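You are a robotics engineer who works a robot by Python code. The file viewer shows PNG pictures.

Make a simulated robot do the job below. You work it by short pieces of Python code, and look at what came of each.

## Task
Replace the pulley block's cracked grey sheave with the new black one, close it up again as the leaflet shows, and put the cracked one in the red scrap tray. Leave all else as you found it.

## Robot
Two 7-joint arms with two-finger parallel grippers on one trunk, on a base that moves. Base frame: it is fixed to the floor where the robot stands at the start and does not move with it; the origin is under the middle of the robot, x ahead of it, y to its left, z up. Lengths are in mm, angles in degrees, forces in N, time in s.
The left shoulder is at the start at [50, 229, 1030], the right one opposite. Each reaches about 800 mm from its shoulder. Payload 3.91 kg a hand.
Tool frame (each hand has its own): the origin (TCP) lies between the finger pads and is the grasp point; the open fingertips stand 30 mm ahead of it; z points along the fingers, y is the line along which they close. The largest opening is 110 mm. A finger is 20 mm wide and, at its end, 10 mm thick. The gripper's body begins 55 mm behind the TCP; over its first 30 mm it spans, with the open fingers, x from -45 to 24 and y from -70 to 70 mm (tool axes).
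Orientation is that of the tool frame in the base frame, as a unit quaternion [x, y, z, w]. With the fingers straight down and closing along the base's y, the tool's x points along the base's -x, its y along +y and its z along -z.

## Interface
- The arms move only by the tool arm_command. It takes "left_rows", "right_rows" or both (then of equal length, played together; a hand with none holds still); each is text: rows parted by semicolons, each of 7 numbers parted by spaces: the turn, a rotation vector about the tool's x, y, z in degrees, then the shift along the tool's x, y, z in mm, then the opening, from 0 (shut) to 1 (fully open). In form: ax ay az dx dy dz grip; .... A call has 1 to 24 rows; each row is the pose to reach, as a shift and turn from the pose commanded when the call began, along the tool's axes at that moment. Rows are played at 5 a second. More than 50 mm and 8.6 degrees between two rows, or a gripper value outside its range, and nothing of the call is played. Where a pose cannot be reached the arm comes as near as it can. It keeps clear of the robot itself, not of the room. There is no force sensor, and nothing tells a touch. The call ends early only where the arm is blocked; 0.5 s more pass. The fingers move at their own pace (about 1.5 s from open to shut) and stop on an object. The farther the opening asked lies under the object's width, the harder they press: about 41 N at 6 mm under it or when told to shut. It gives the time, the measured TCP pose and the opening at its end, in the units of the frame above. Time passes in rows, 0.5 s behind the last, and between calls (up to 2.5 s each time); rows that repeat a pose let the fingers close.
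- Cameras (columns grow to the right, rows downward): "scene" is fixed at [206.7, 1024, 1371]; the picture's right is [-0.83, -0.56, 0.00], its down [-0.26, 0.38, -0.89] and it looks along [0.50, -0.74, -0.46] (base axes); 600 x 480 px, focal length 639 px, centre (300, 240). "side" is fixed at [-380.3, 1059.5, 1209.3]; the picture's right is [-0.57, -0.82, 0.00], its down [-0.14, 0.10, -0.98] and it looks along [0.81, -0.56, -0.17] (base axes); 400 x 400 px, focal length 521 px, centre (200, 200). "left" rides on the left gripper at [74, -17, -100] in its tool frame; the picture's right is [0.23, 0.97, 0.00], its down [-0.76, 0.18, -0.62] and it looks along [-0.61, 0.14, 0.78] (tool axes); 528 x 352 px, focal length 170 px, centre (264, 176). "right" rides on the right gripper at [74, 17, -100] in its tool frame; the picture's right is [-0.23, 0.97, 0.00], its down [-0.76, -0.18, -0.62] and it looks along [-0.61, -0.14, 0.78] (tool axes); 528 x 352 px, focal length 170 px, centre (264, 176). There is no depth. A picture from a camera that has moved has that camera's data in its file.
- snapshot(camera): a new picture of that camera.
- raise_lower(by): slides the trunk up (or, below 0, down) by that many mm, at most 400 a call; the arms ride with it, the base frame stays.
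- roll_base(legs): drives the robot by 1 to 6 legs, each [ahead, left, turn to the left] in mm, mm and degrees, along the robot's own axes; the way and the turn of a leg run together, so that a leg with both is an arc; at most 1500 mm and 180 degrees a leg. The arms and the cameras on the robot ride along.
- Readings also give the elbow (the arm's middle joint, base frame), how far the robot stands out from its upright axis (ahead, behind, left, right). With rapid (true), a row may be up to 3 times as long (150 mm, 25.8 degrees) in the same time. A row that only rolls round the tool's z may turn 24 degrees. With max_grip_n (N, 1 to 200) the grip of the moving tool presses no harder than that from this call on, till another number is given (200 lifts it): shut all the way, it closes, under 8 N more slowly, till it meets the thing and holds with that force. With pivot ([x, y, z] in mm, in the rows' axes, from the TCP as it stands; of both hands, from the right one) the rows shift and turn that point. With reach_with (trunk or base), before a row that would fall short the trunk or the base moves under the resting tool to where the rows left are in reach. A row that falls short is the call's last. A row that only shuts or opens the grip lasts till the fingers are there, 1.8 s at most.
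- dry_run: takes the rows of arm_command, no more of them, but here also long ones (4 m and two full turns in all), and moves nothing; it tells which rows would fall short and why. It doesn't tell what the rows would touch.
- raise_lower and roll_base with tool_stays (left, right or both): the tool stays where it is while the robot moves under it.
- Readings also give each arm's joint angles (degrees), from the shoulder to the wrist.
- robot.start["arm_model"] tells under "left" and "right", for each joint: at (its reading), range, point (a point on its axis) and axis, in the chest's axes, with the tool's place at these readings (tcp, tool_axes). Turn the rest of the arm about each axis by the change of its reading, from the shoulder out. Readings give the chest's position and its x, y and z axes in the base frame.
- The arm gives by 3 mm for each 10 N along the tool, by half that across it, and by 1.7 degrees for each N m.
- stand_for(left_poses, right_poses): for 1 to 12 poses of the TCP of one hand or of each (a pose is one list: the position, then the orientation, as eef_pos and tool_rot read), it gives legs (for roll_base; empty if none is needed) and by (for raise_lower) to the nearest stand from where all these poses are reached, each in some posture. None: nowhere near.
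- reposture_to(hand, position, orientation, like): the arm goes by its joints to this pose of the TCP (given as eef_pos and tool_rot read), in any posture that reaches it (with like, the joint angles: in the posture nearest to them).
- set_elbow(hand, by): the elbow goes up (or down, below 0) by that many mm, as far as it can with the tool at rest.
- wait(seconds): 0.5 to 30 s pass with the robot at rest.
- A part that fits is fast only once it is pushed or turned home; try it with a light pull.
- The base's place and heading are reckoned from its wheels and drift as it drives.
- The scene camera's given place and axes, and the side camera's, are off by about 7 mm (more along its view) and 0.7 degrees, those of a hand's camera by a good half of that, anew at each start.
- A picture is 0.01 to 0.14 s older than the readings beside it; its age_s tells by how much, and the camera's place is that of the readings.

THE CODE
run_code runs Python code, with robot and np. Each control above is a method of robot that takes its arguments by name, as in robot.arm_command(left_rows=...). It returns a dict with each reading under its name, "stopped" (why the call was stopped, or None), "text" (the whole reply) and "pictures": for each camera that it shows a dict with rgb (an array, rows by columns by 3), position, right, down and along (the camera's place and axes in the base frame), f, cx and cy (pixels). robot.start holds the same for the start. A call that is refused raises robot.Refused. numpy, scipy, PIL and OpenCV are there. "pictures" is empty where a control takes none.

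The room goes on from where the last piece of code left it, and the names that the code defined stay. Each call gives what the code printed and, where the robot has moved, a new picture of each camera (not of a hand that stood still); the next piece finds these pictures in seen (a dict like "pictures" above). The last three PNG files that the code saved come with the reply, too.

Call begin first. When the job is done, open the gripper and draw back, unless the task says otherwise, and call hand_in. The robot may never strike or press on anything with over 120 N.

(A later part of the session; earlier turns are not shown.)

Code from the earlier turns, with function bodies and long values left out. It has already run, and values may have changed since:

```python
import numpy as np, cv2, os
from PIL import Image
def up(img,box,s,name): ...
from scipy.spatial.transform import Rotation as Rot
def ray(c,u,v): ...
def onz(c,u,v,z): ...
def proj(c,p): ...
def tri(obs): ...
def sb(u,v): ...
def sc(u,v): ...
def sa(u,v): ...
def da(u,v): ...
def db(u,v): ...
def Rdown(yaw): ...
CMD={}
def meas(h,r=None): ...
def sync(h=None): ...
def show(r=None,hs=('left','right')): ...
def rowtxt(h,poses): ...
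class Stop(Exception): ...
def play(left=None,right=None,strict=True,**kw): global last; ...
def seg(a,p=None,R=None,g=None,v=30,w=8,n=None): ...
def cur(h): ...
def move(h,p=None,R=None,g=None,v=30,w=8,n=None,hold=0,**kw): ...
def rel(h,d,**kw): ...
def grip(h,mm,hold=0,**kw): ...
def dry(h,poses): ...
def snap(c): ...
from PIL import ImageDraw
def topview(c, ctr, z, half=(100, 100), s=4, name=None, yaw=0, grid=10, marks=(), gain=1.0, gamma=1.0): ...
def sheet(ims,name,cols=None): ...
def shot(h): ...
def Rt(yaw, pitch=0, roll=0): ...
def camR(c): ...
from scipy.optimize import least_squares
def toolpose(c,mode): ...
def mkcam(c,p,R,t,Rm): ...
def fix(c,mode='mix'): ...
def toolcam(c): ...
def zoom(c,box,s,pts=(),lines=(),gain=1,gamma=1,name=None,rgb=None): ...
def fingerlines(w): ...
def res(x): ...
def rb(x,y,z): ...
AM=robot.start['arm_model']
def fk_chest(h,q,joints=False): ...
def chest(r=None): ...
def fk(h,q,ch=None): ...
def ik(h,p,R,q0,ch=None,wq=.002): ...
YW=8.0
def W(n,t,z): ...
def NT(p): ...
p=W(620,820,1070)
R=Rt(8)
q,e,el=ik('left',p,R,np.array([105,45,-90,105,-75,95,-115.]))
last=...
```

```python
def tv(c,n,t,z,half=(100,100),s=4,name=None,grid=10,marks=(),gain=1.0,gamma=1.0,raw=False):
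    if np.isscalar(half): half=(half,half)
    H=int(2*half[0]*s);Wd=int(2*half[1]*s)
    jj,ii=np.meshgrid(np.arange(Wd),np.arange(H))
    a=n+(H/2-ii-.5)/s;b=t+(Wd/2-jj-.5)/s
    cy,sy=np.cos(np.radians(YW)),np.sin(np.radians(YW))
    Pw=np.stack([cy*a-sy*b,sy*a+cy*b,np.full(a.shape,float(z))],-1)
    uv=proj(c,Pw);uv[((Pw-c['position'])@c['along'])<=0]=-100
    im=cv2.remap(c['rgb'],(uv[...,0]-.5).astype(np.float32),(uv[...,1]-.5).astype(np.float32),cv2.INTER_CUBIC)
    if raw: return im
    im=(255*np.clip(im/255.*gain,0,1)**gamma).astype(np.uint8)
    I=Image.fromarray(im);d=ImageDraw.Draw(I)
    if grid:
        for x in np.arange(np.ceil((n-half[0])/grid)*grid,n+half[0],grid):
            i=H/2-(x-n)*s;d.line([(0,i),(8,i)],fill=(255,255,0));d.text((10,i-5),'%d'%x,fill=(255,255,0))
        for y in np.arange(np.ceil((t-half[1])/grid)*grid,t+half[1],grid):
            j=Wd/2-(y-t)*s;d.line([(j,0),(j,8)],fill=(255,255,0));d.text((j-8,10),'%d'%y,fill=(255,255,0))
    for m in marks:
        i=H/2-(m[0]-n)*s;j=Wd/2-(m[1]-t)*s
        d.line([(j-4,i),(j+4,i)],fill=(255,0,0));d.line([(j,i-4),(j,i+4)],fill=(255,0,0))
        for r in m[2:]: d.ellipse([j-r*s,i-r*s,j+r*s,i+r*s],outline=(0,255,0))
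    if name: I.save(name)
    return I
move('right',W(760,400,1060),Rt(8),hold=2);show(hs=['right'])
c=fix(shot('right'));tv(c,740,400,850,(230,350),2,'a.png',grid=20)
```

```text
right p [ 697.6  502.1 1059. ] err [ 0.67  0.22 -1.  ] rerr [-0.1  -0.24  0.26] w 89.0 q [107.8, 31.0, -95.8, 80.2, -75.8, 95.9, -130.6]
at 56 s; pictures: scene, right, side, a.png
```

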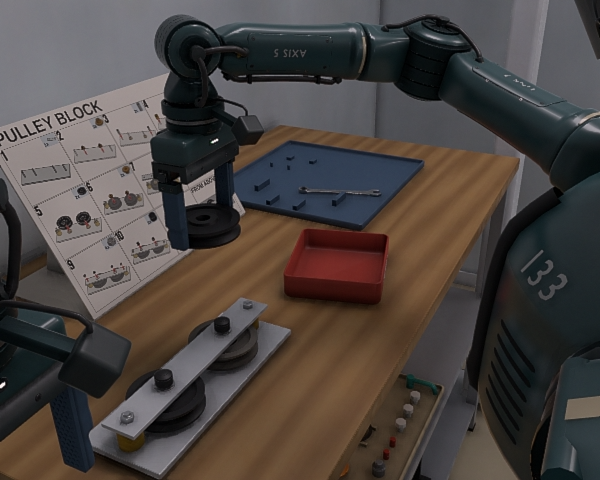

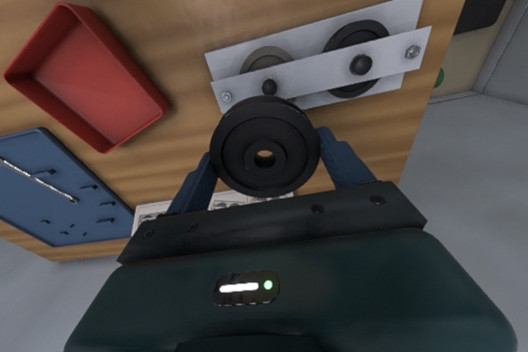

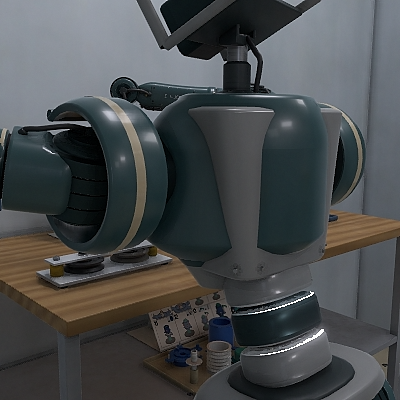

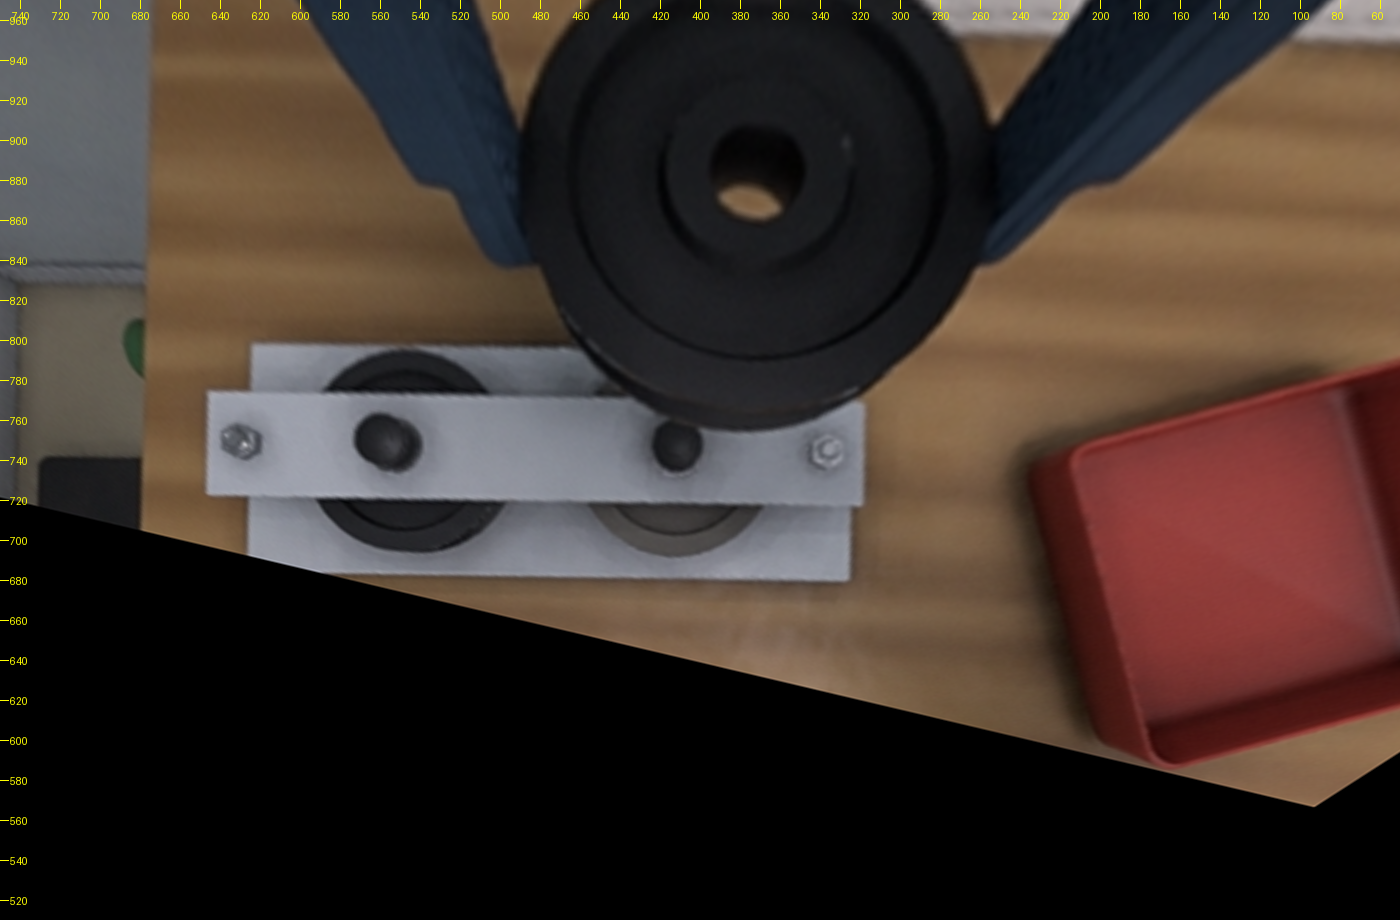

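```python
move('right',W(615,300,1000),Rt(8));move('right',W(615,300,905),hold=1,v=20);show(hs=['right'])
c=fix(shot('right'));tv(c,640,300,850,(130,160),3,'a.png',grid=20)
```

```text
right p [568.6 383.2 906.3] err [1.34 0.53 1.3 ] rerr [ 0.35 -0.09 -0.2 ] w 89.0 q [93.3, 63.9, -103.0, 121.6, -94.0, 80.5, -121.5]
at 62 s; pictures: scene, right, side, a.png
```

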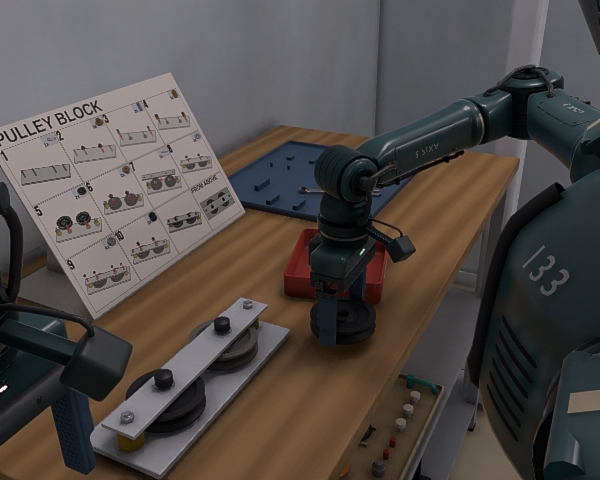

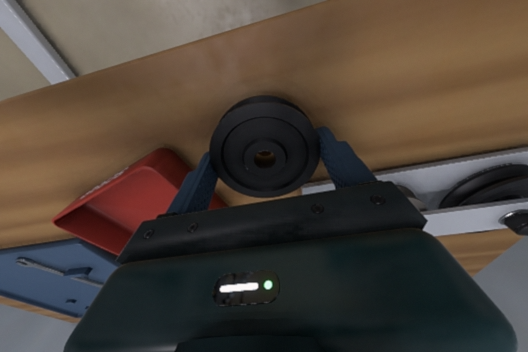

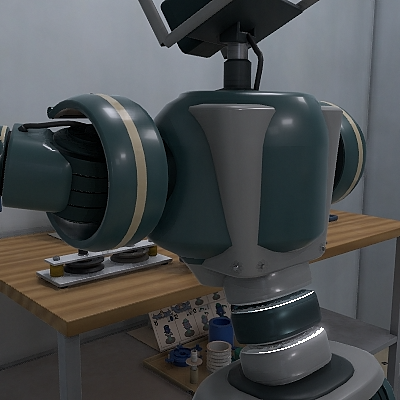

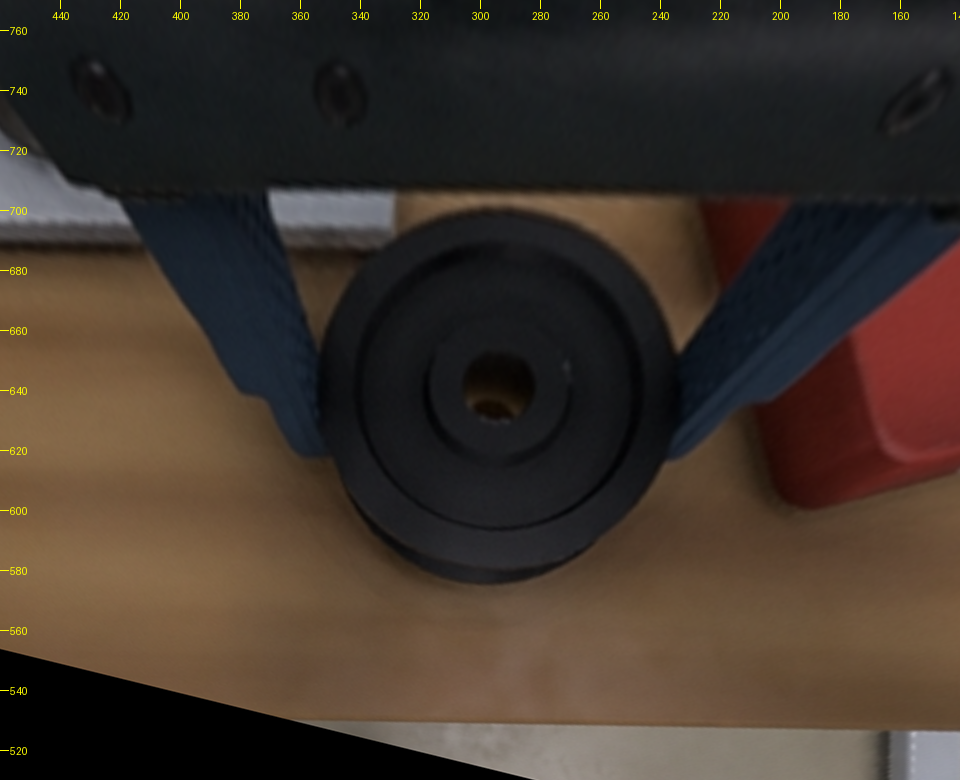

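```python
def st(h,tag=''):
    p,R=meas(h);pc,Rc=fk_chest(h,last[h+'_joint angles'])
    print(tag,'cmd',NT(CMD[h][0]),'meas',NT(p),'fkc',pc,'rerr',(R*CMD[h][1].inv()).as_rotvec(degrees=True),'w',last[h+'_grip_width'],'j7',last[h+'_joint angles'][6],'ch',last['chest position'][2])
for z in (890,887,885.5,884,882.5,881,879.5):
    move('right',W(615,300,z),v=8,hold=1);st('right')
    if meas('right')[0][2]-z>2.8: break
```

```text
cmd [615. 300. 890.] meas [616.55 301.43 889.4 ] fkc [ 378.22 -258.55 -253.31] rerr [ 0.33  0.14 -0.32] w 89.0 j7 -121.4 ch 1143.2
 cmd [615. 300. 887.] meas [615.59 299.64 884.9 ] fkc [ 378.23 -258.51 -256.63] rerr [ 0.23  0.02 -0.32] w 89.0 j7 -121.3 ch 1143.2
 cmd [615.  300.  885.5] meas [615.39 301.08 884.9 ] fkc [ 377.65 -257.62 -257.72] rerr [ 0.24 -0.1  -0.09] w 89.0 j7 -121.1 ch 1143.2
 cmd [615. 300. 884.] meas [614.93 300.64 882.1 ] fkc [ 378.21 -257.8  -259.47] rerr [ 0.23  0.02 -0.2 ] w 89.0 j7 -121.1 ch 1143.2
 cmd [615.  300.  882.5] meas [614.9  301.15 881.4 ] fkc [ 377.97 -258.   -261.16] rerr [ 0.23  0.02 -0.09] w 89.0 j7 -121.2 ch 1143.2
 cmd [615. 300. 881.] meas [614.57 301.   881.2 ] fkc [ 378.29 -258.19 -261.04] rerr [ 0.12 -0.11 -0.2 ] w 89.0 j7 -121.0 ch 1142.5
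 cmd [615.  300.  879.5] meas [614.37 301.03 881.1 ] fkc [ 377.46 -257.99 -262.1 ] rerr [ 0.02 -0.34 -0.09] w 89.0 j7 -120.8 ch 1142.5
at 66 s; pictures: scene, right, side
```

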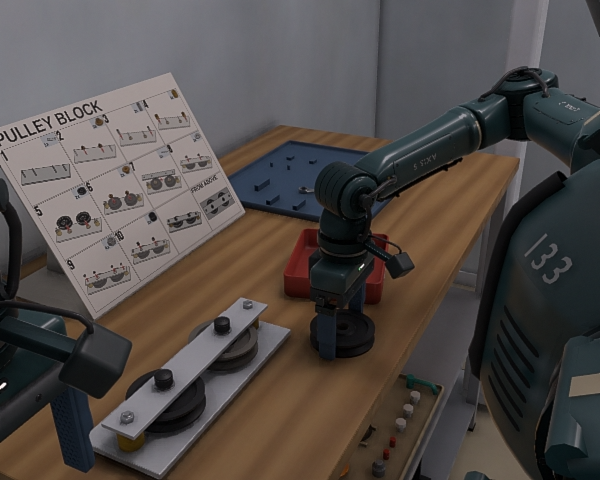

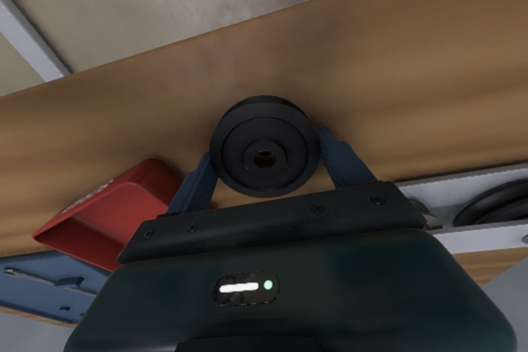

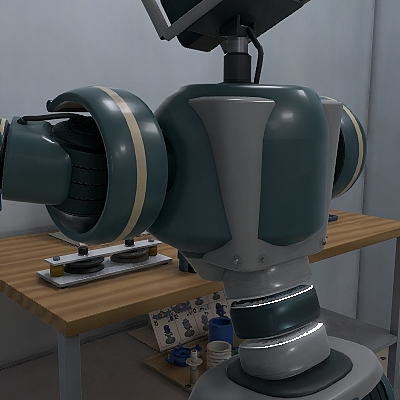

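```python
move('right',W(615,300,882),hold=1);grip('right',110,hold=1);move('right',W(615,300,990),v=20)
B=[]
for n,t,z,yaw in ((735,360,975,8),(735,440,975,8),(738,530,975,8),(740,590,975,8)):
    move('right',W(n,t,z),Rt(yaw),hold=3);B.append(shot('right'));show(hs=['right'])
sheet([Image.fromarray(c['rgb'][:230]).resize((792,345),Image.BICUBIC) for c in B],'a.png',2)
sheet([tv(fix(c),738,470,903,(40,160),4,grid=20) for c in B],'b.png',1)
```

```text
right p [678.1 460.7 974.5] err [ 0.36  1.91 -0.5 ] rerr [ 0.13 -0.22 -0.2 ] w 110.4 q [97.7, 41.4, -97.3, 92.8, -84.3, 87.4, -128.5]
right p [666.  539.3 973.8] err [-0.61  1.29 -1.2 ] rerr [ 0.13 -0.22 -0.2 ] w 110.4 q [96.7, 29.9, -95.9, 89.4, -84.2, 87.3, -120.2]
right p [657.2 628.  975. ] err [0.14 0.45 0.  ] rerr [ 0.13 -0.22 -0.2 ] w 110.4 q [95.8, 15.1, -94.8, 79.7, -84.0, 87.6, -115.2]
right p [650.1 688.5 974.1] err [-0.59  1.25 -0.9 ] rerr [ 0.13 -0.22 -0.2 ] w 110.4 q [95.2, 4.4, -94.3, 69.7, -83.8, 88.0, -114.4]
at 74 s; pictures: scene, right, side, a.png, b.png
```

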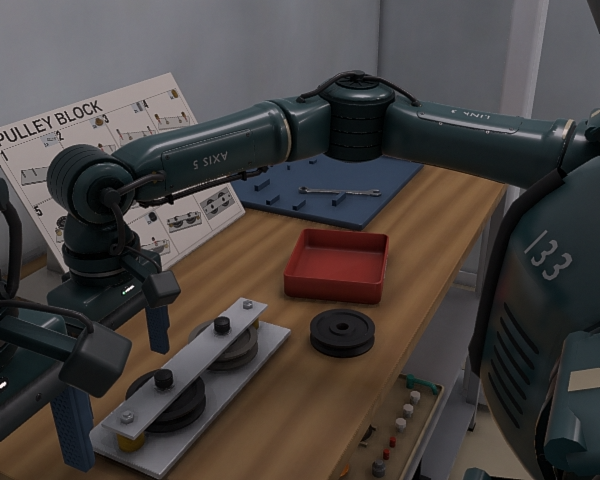

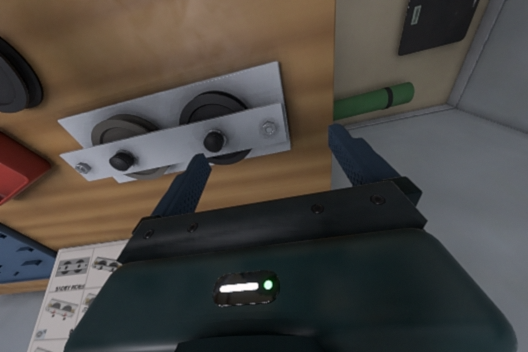

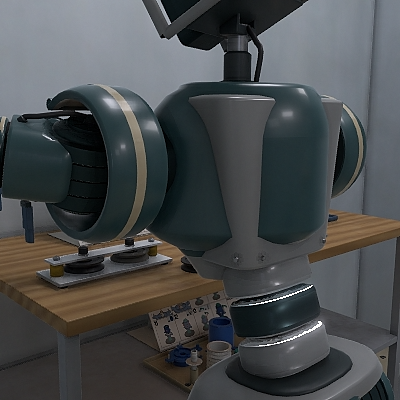

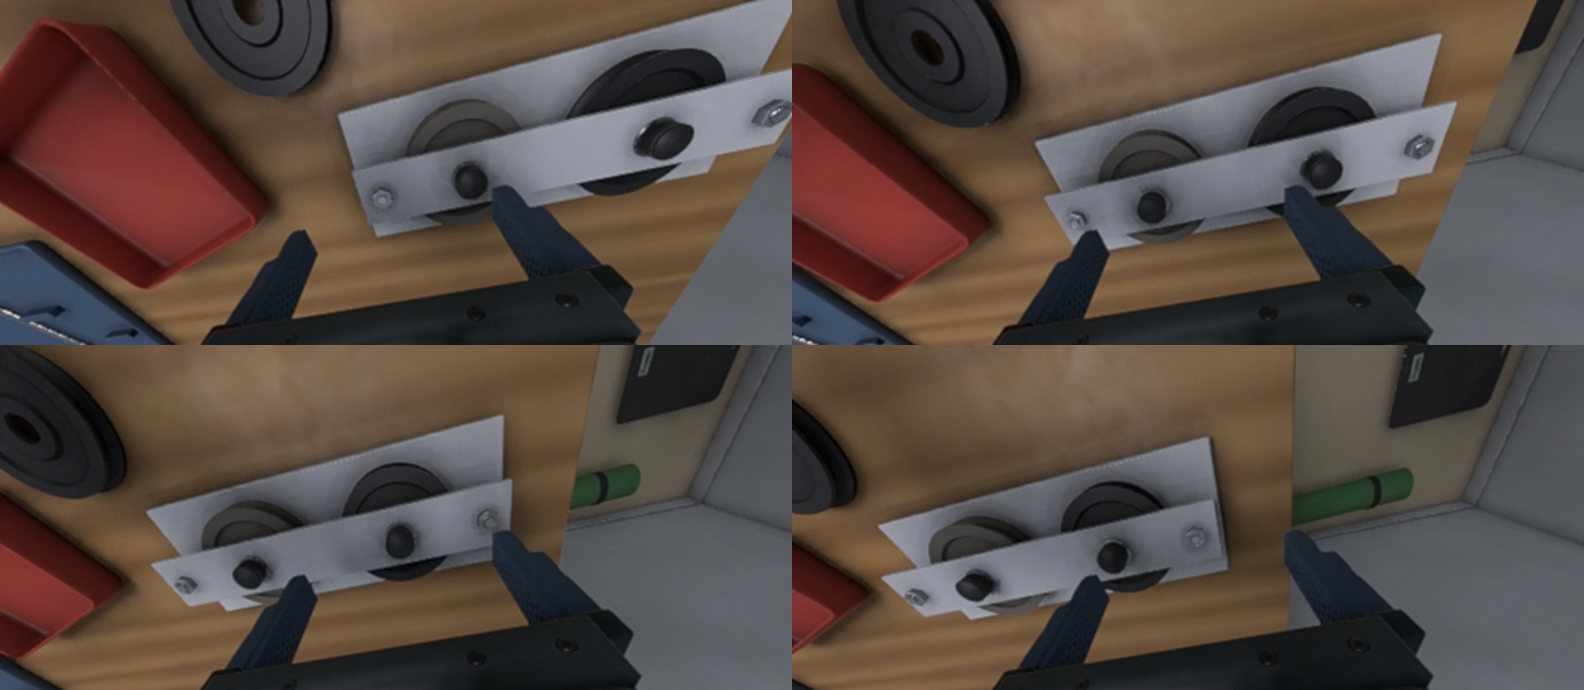

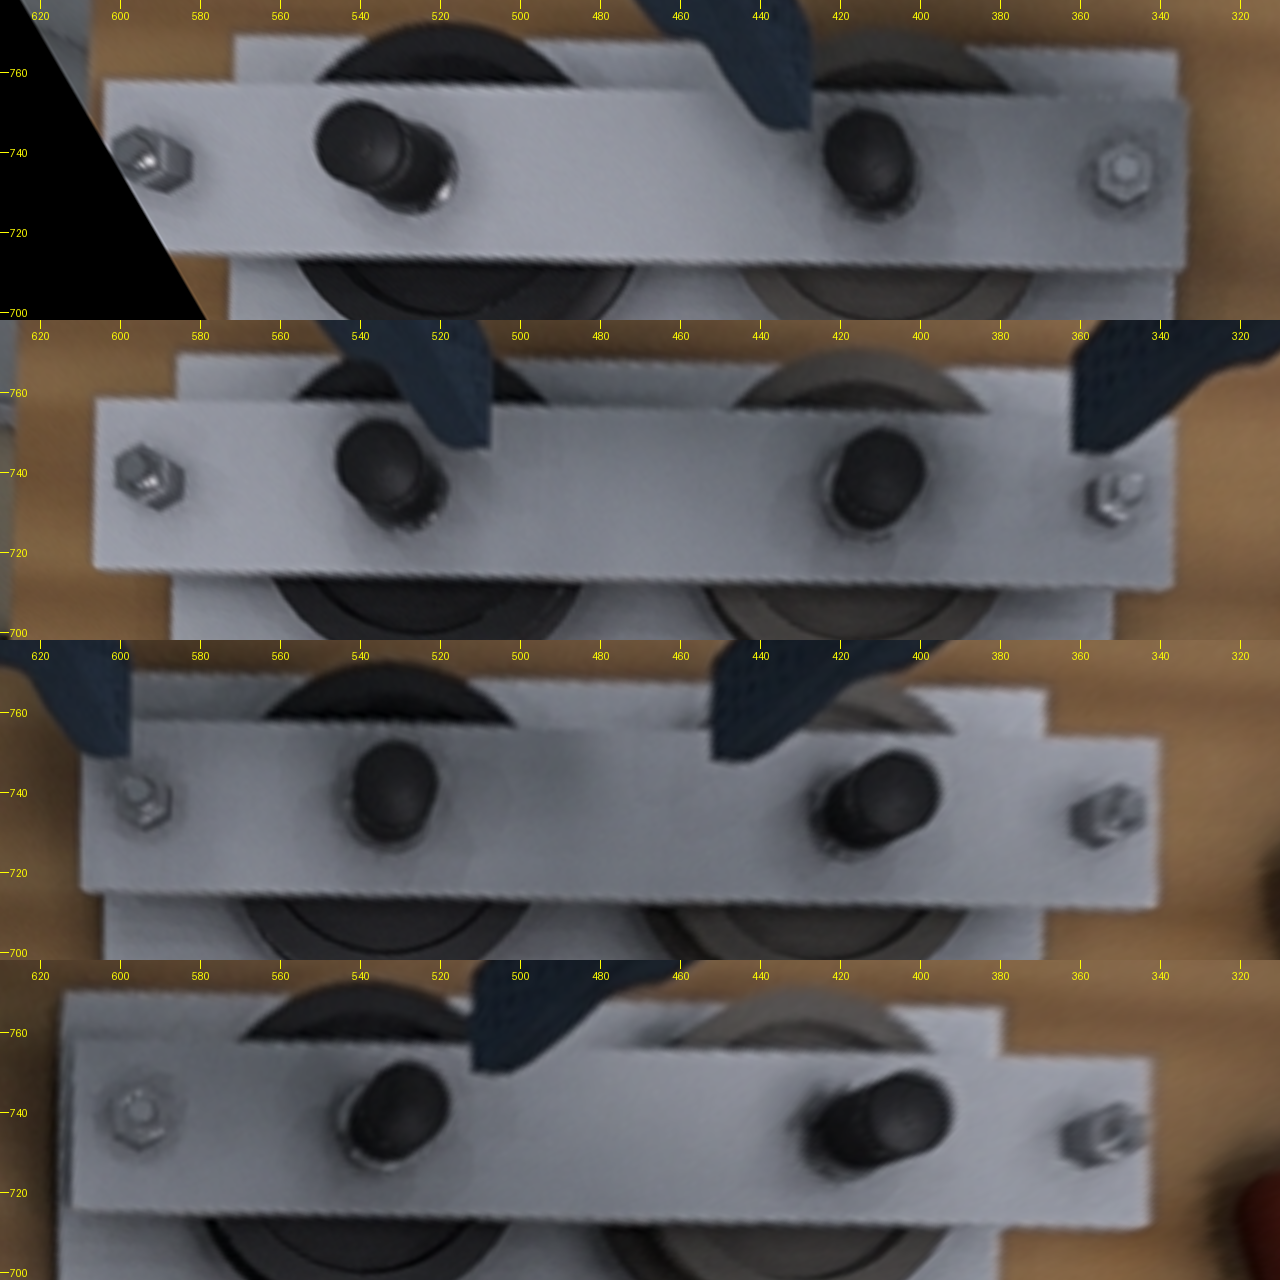

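```python
move('right',W(740,400,1040),Rt(8))
pl=seg(cur('right'),W(945,330,1025),Rt(8,55),n=3)
dry('right',pl+seg(pl[-1],W(945,130,1025),n=1))
```

```text
every row is in reach
at 76 s; pictures: scene, right, side
```

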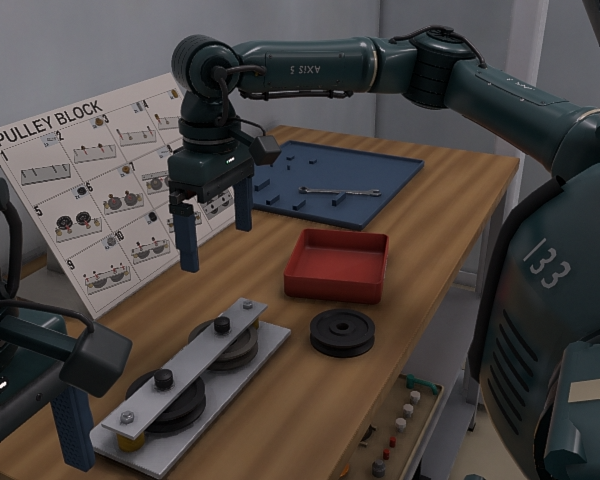

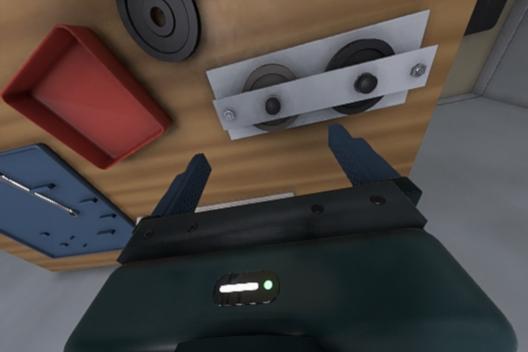

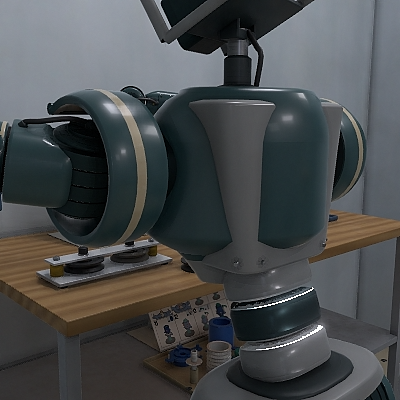

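```python
LF=[]
for n,t,z in ((955,350,1025),(955,240,1025),(955,120,1025)):
    move('right',W(n,t,z),Rt(8,55),hold=2);LF.append(fix(shot('right')))
def planeview(c,o,ex,ey,half,s,gain=1):
    H=int(2*half[1]*s);Wd=int(2*half[0]*s)
    jj,ii=np.meshgrid(np.arange(Wd),np.arange(H))
    Pw=o+((jj+.5-Wd/2)/s)[...,None]*ex+((H/2-ii-.5)/s)[...,None]*ey
    uv=proj(c,Pw);uv[((Pw-c['position'])@c['along'])<=0]=-100
    im=cv2.remap(c['rgb'],(uv[...,0]-.5).astype(np.float32),(uv[...,1]-.5).astype(np.float32),cv2.INTER_CUBIC)
    return Image.fromarray(np.clip(im*float(gain),0,255).astype(np.uint8))
ex=W(0,-1,0);ey=W(.5,0,.866)
for c,t,nm in zip(LF,(340,230,120),'abc'):
    planeview(c,W(1021,t,973),ex,ey,(130,125),4.5,1.2).save(nm+'.png')
```

```text
at 81 s; pictures: scene, right, side, a.png, b.png, c.png
```

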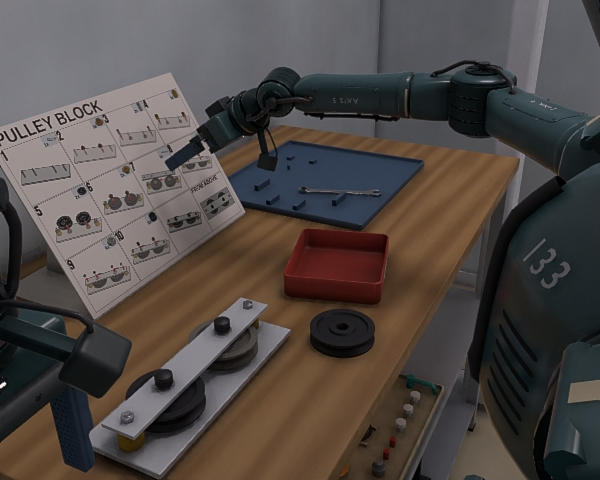

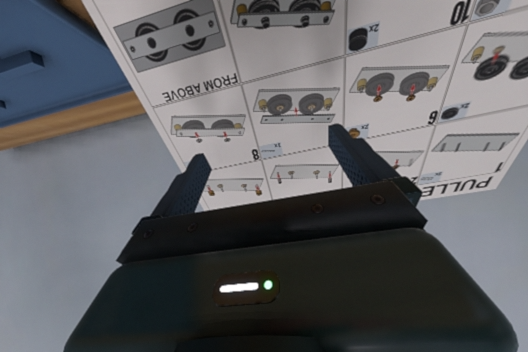

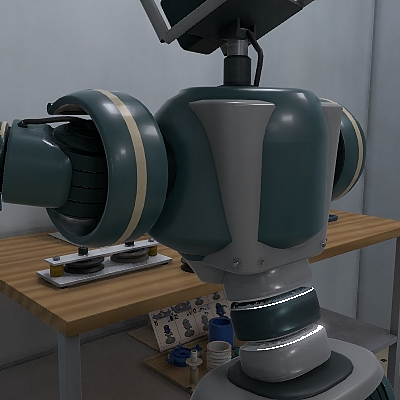

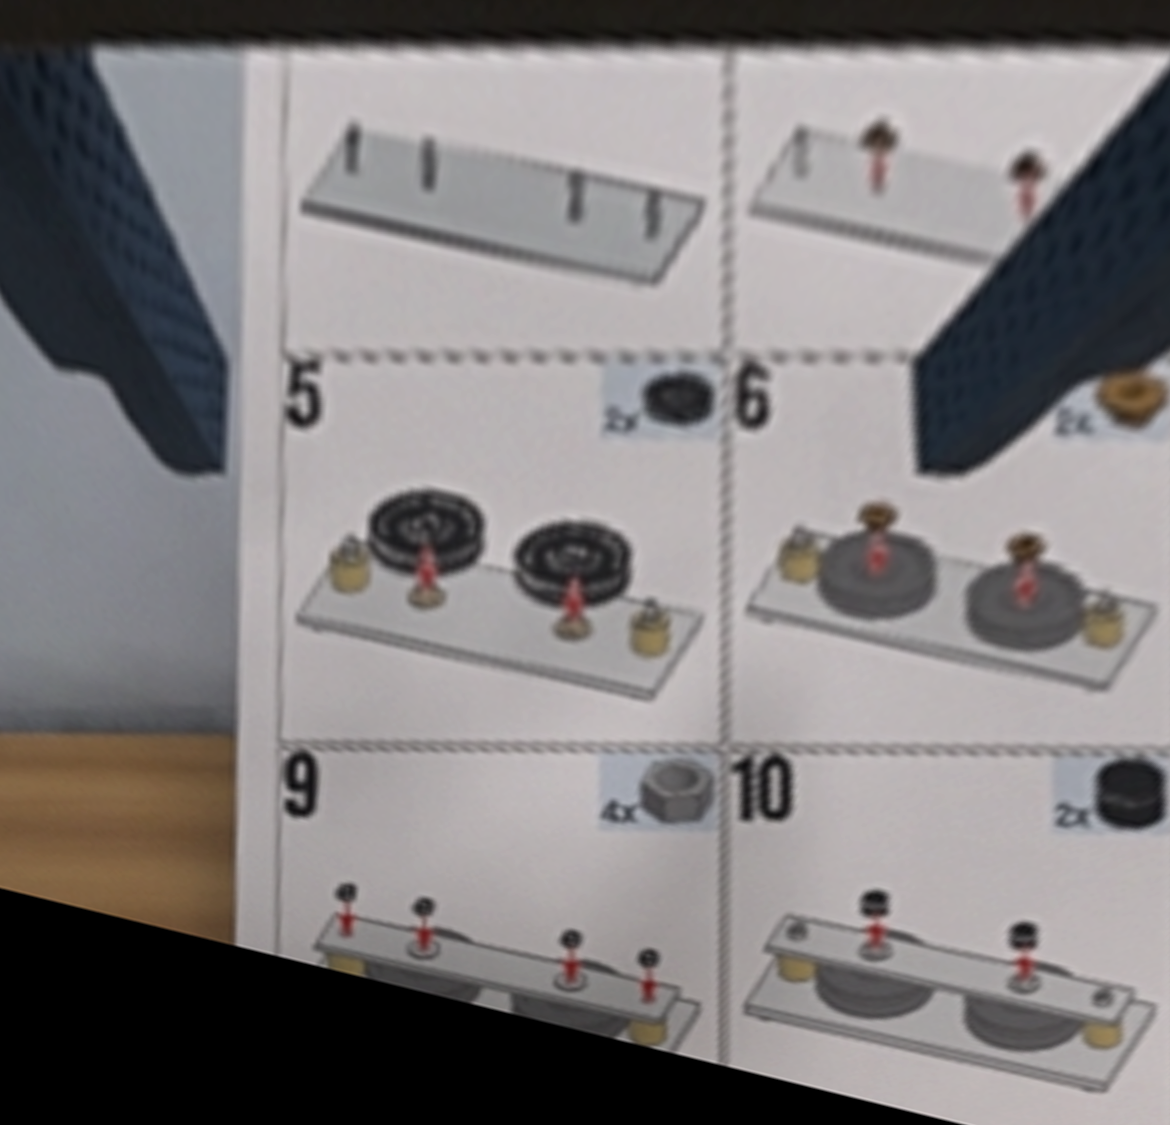

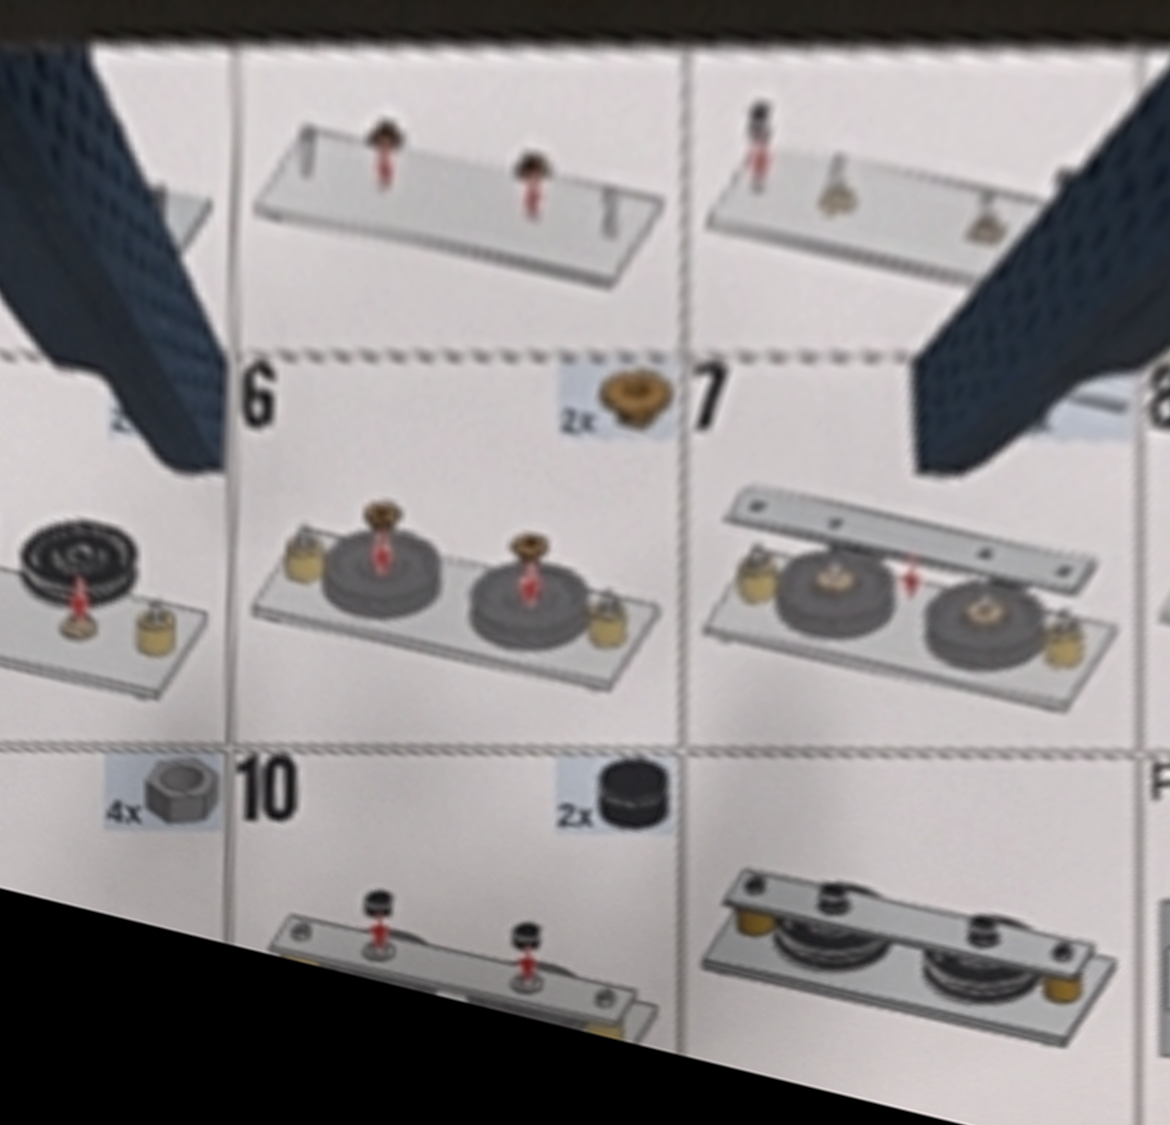

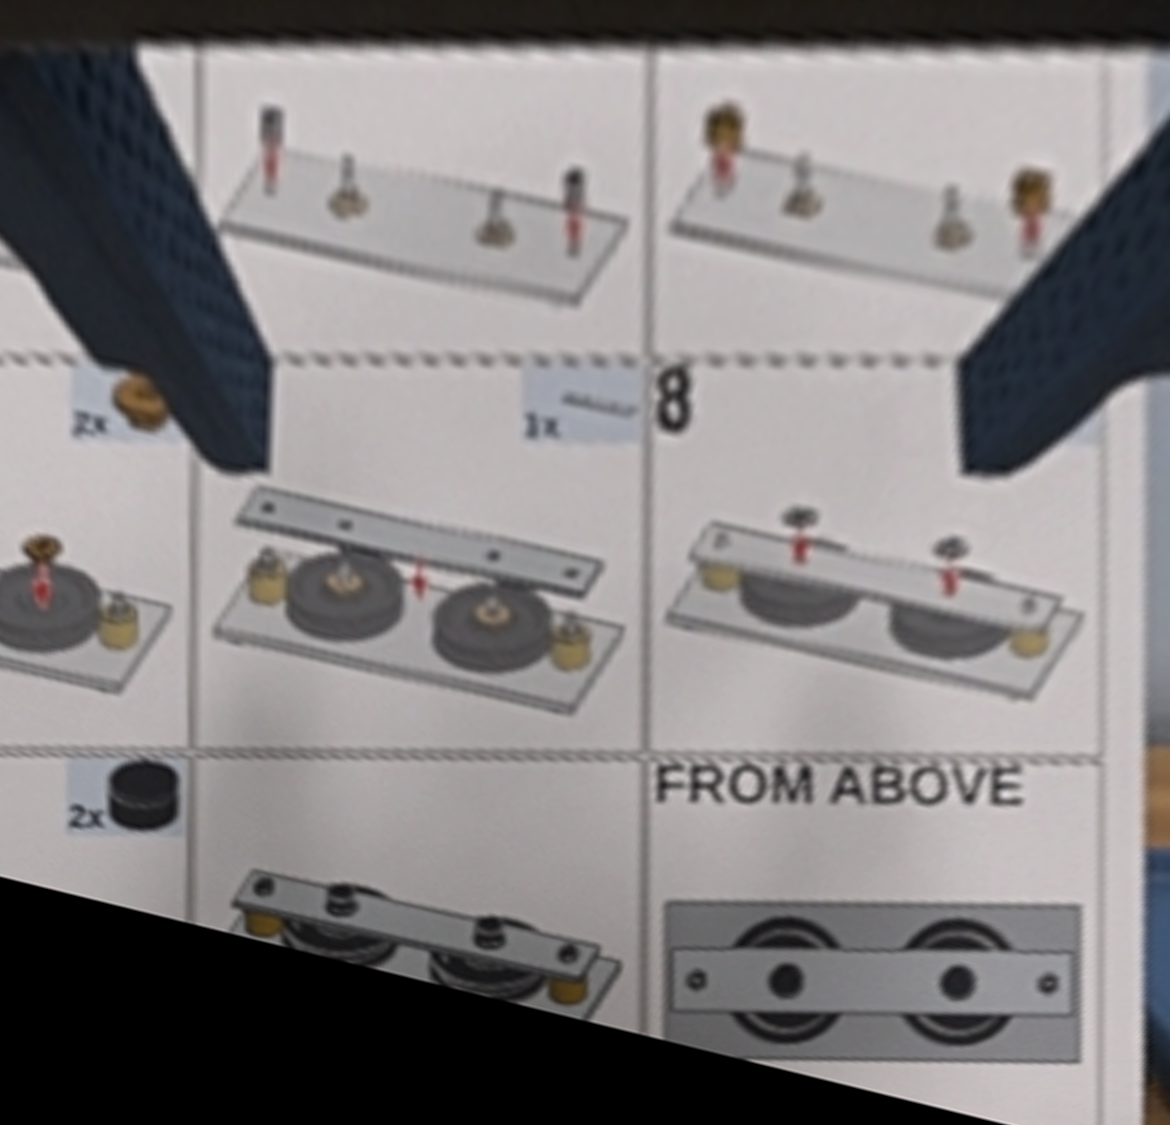

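```python
move('right',W(740,330,1040),Rt(8))
B2=[]
for n,t,z,yaw,pit in ((735,352,955,8,0),(735,400,965,-40,0),(735,400,965,-82,0),(735,400,965,-130,0),(736,470,965,-172,0),(737,545,965,-130,0),(738,545,965,-82,0),(738,560,962,-30,0),(738,540,965,20,0)):
    move('right',W(n,t,z),Rt(yaw,pit),hold=3);B2.append(shot('right'));show(hs=['right'])
sheet([tv(fix(c),736,472,896,(30,150),5,grid=0) for c in B2[:5]],'a.png',1)
sheet([tv(fix(c),736,472,896,(30,150),5,grid=0) for c in B2[5:]],'b.png',1)
```

```text
right p [677.6 450.3 954.6] err [-1.26 -0.57 -0.4 ] rerr [ 0.23  0.02 -0.2 ] w 110.4 q [100.0, 42.2, -103.7, 93.3, -82.9, 82.5, -129.8]
right p [672.9 498.6 964.1] err [ 0.72  0.2  -0.9 ] rerr [ 0.11 -0.04  0.01] w 110.4 q [101.8, 35.1, -104.4, 91.7, -80.6, 82.2, -76.8]
right p [671.8 500.5 964.5] err [-0.38  2.1  -0.5 ] rerr [-0.09  0.08 -0.13] w 110.4 q [102.3, 34.8, -105.2, 91.4, -80.0, 81.8, -34.9]
right p [671.4 500.8 964.3] err [-0.78  2.4  -0.7 ] rerr [ 0.06  0.15 -0.1 ] w 110.4 q [104.2, 34.3, -108.0, 91.5, -78.3, 80.0, 12.8]
right p [663.2 567.6 964.2] err [-0.23 -0.26 -0.8 ] rerr [-0.02  0.23 -0.09] w 110.4 q [105.4, 23.0, -109.7, 86.4, -74.5, 77.9, 59.9]
right p [654.4 643.1 965.6] err [0.42 0.83 0.6 ] rerr [ 0.   -0.   -0.31] w 110.4 q [101.6, 11.4, -104.6, 77.5, -76.1, 80.8, 22.3]
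right p [654.5 643.3 964.1] err [-0.47  0.89 -0.9 ] rerr [ 0.01 -0.16  0.11] w 110.4 q [99.7, 11.7, -102.3, 77.5, -78.5, 82.1, -25.7]
right p [653.1 658.8 962.1] err [0.22 1.54 0.1 ] rerr [-0.03 -0.11 -0.13] w 110.4 q [97.2, 9.5, -99.2, 75.1, -81.2, 84.1, -76.9]
right p [656.4 637.6 965. ] err [0.74 0.15 0.  ] rerr [ 0.13 -0.09 -0.19] w 110.4 q [96.0, 13.4, -96.8, 78.4, -83.2, 85.7, -127.0]
at 101 s; pictures: scene, right, side, a.png, b.png
```

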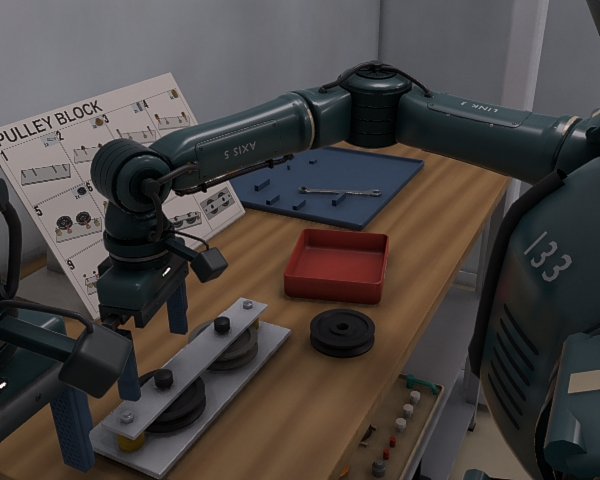

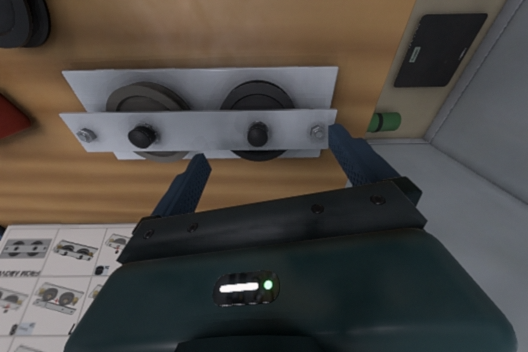

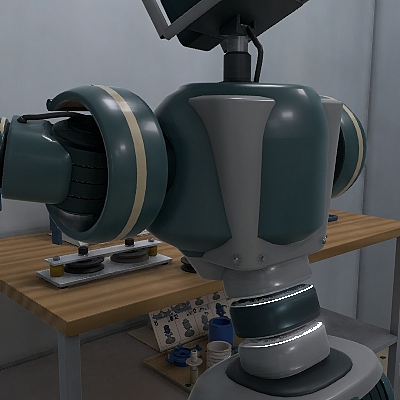

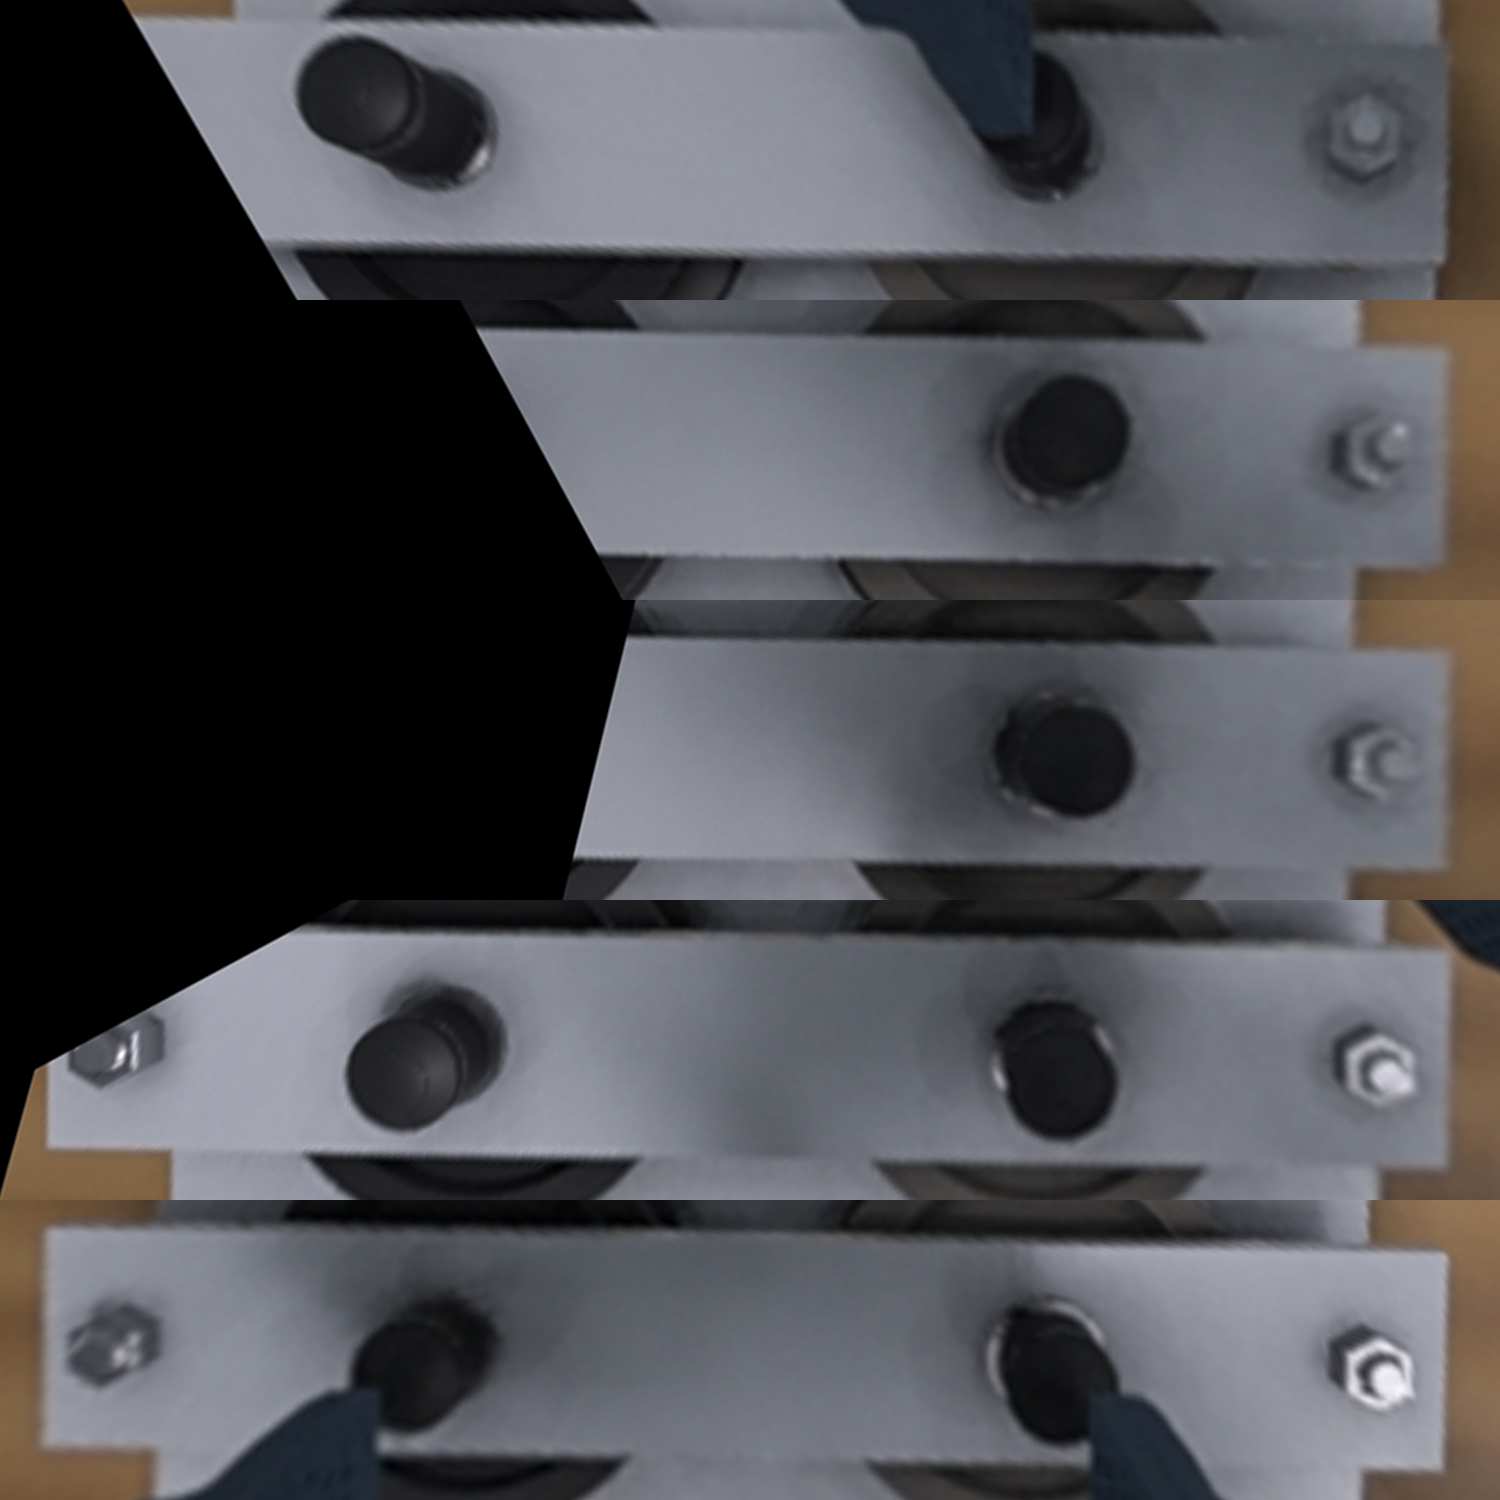

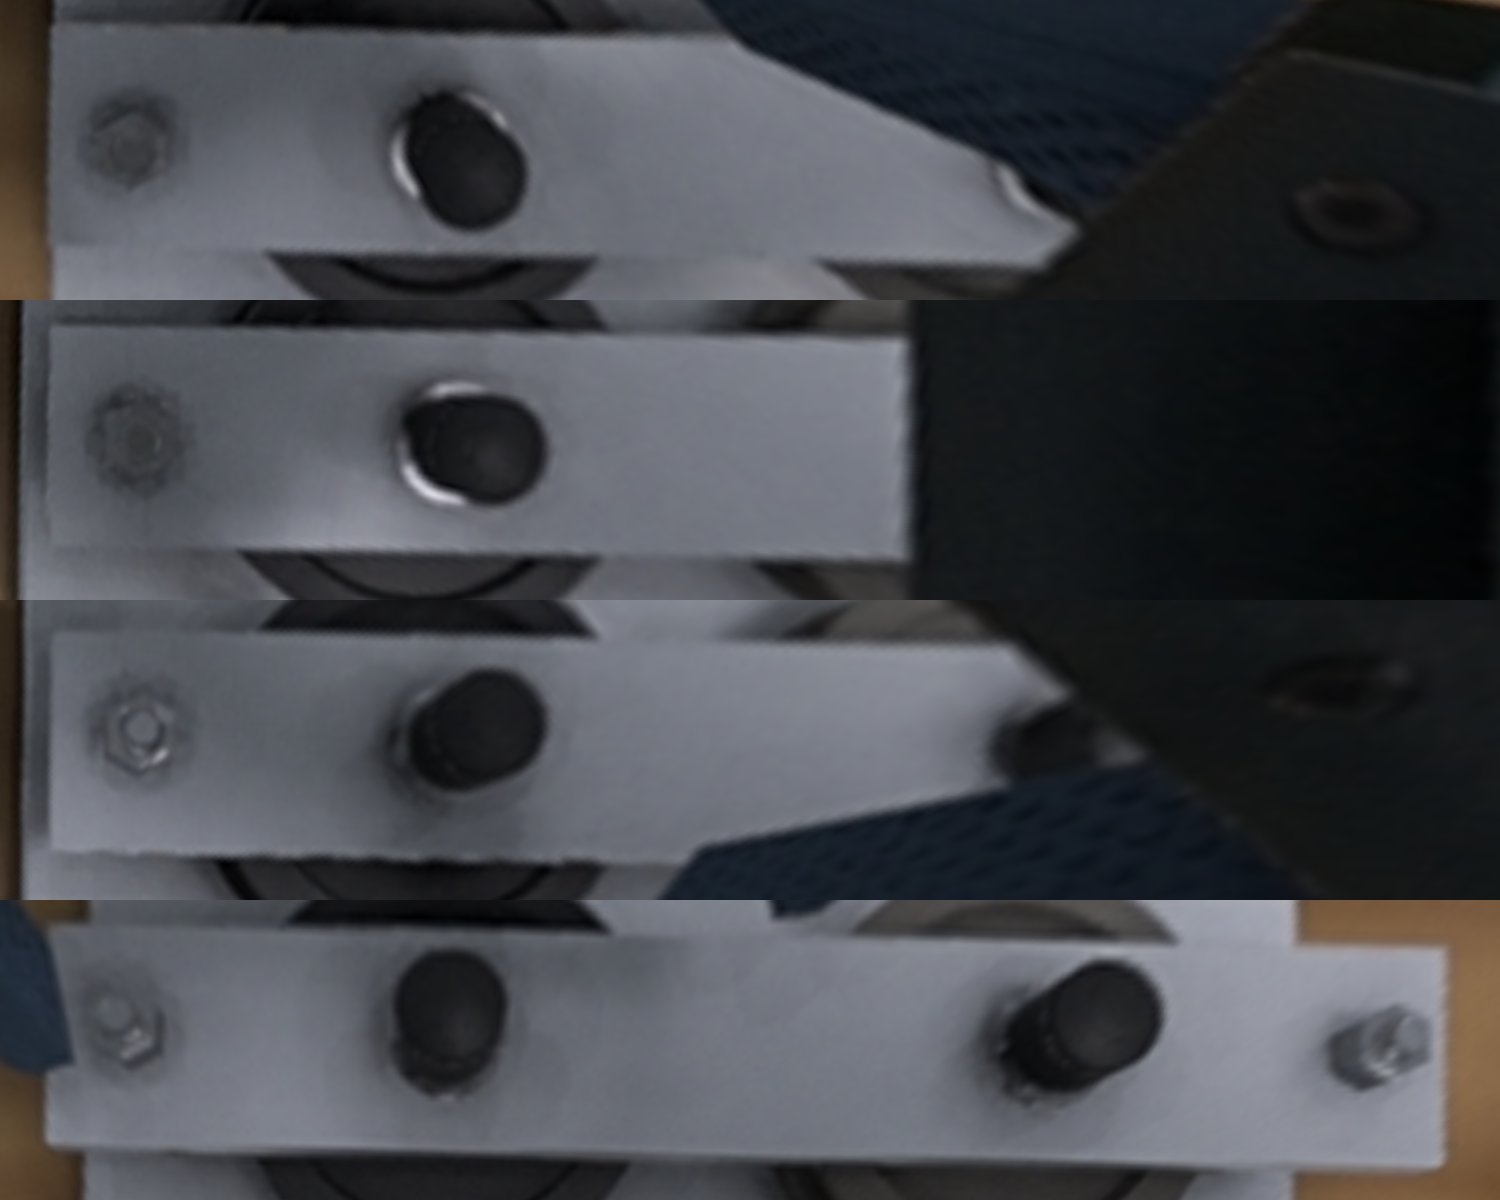

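```python
move('right',W(735,500,1000),Rt(8));move('right',W(680,200,1020),Rt(8))
BL=[]
lp=[(730,580,975,8,0),(736,500,965,8,0),(736,500,965,-40,0),(736,500,965,-82,0),(736,470,965,-130,0),(736,470,965,-172,0),(736,430,965,-82,0),(720,470,970,8,30),(736,540,1000,-82,30),(736,470,965,35,0)]
pl=[];s_=cur('left')
for n,t,z,yaw,pit in lp: pl+=seg(s_,W(n,t,z),Rt(yaw,pit),n=1);s_=pl[-1]
r=dry('left',pl)
```

```text
left hand would fall short: row 4, 5, 6, 7, 8, 9, 10 (row 4: joint 7 at its end (1 is at the shoulder); short by 0.0 mm and 32.0 degrees; another posture of the arm reaches the last pose; with reach_with the robot looks for a place from which the rows are in reach)
at 104 s; pictures: scene, right, side
```

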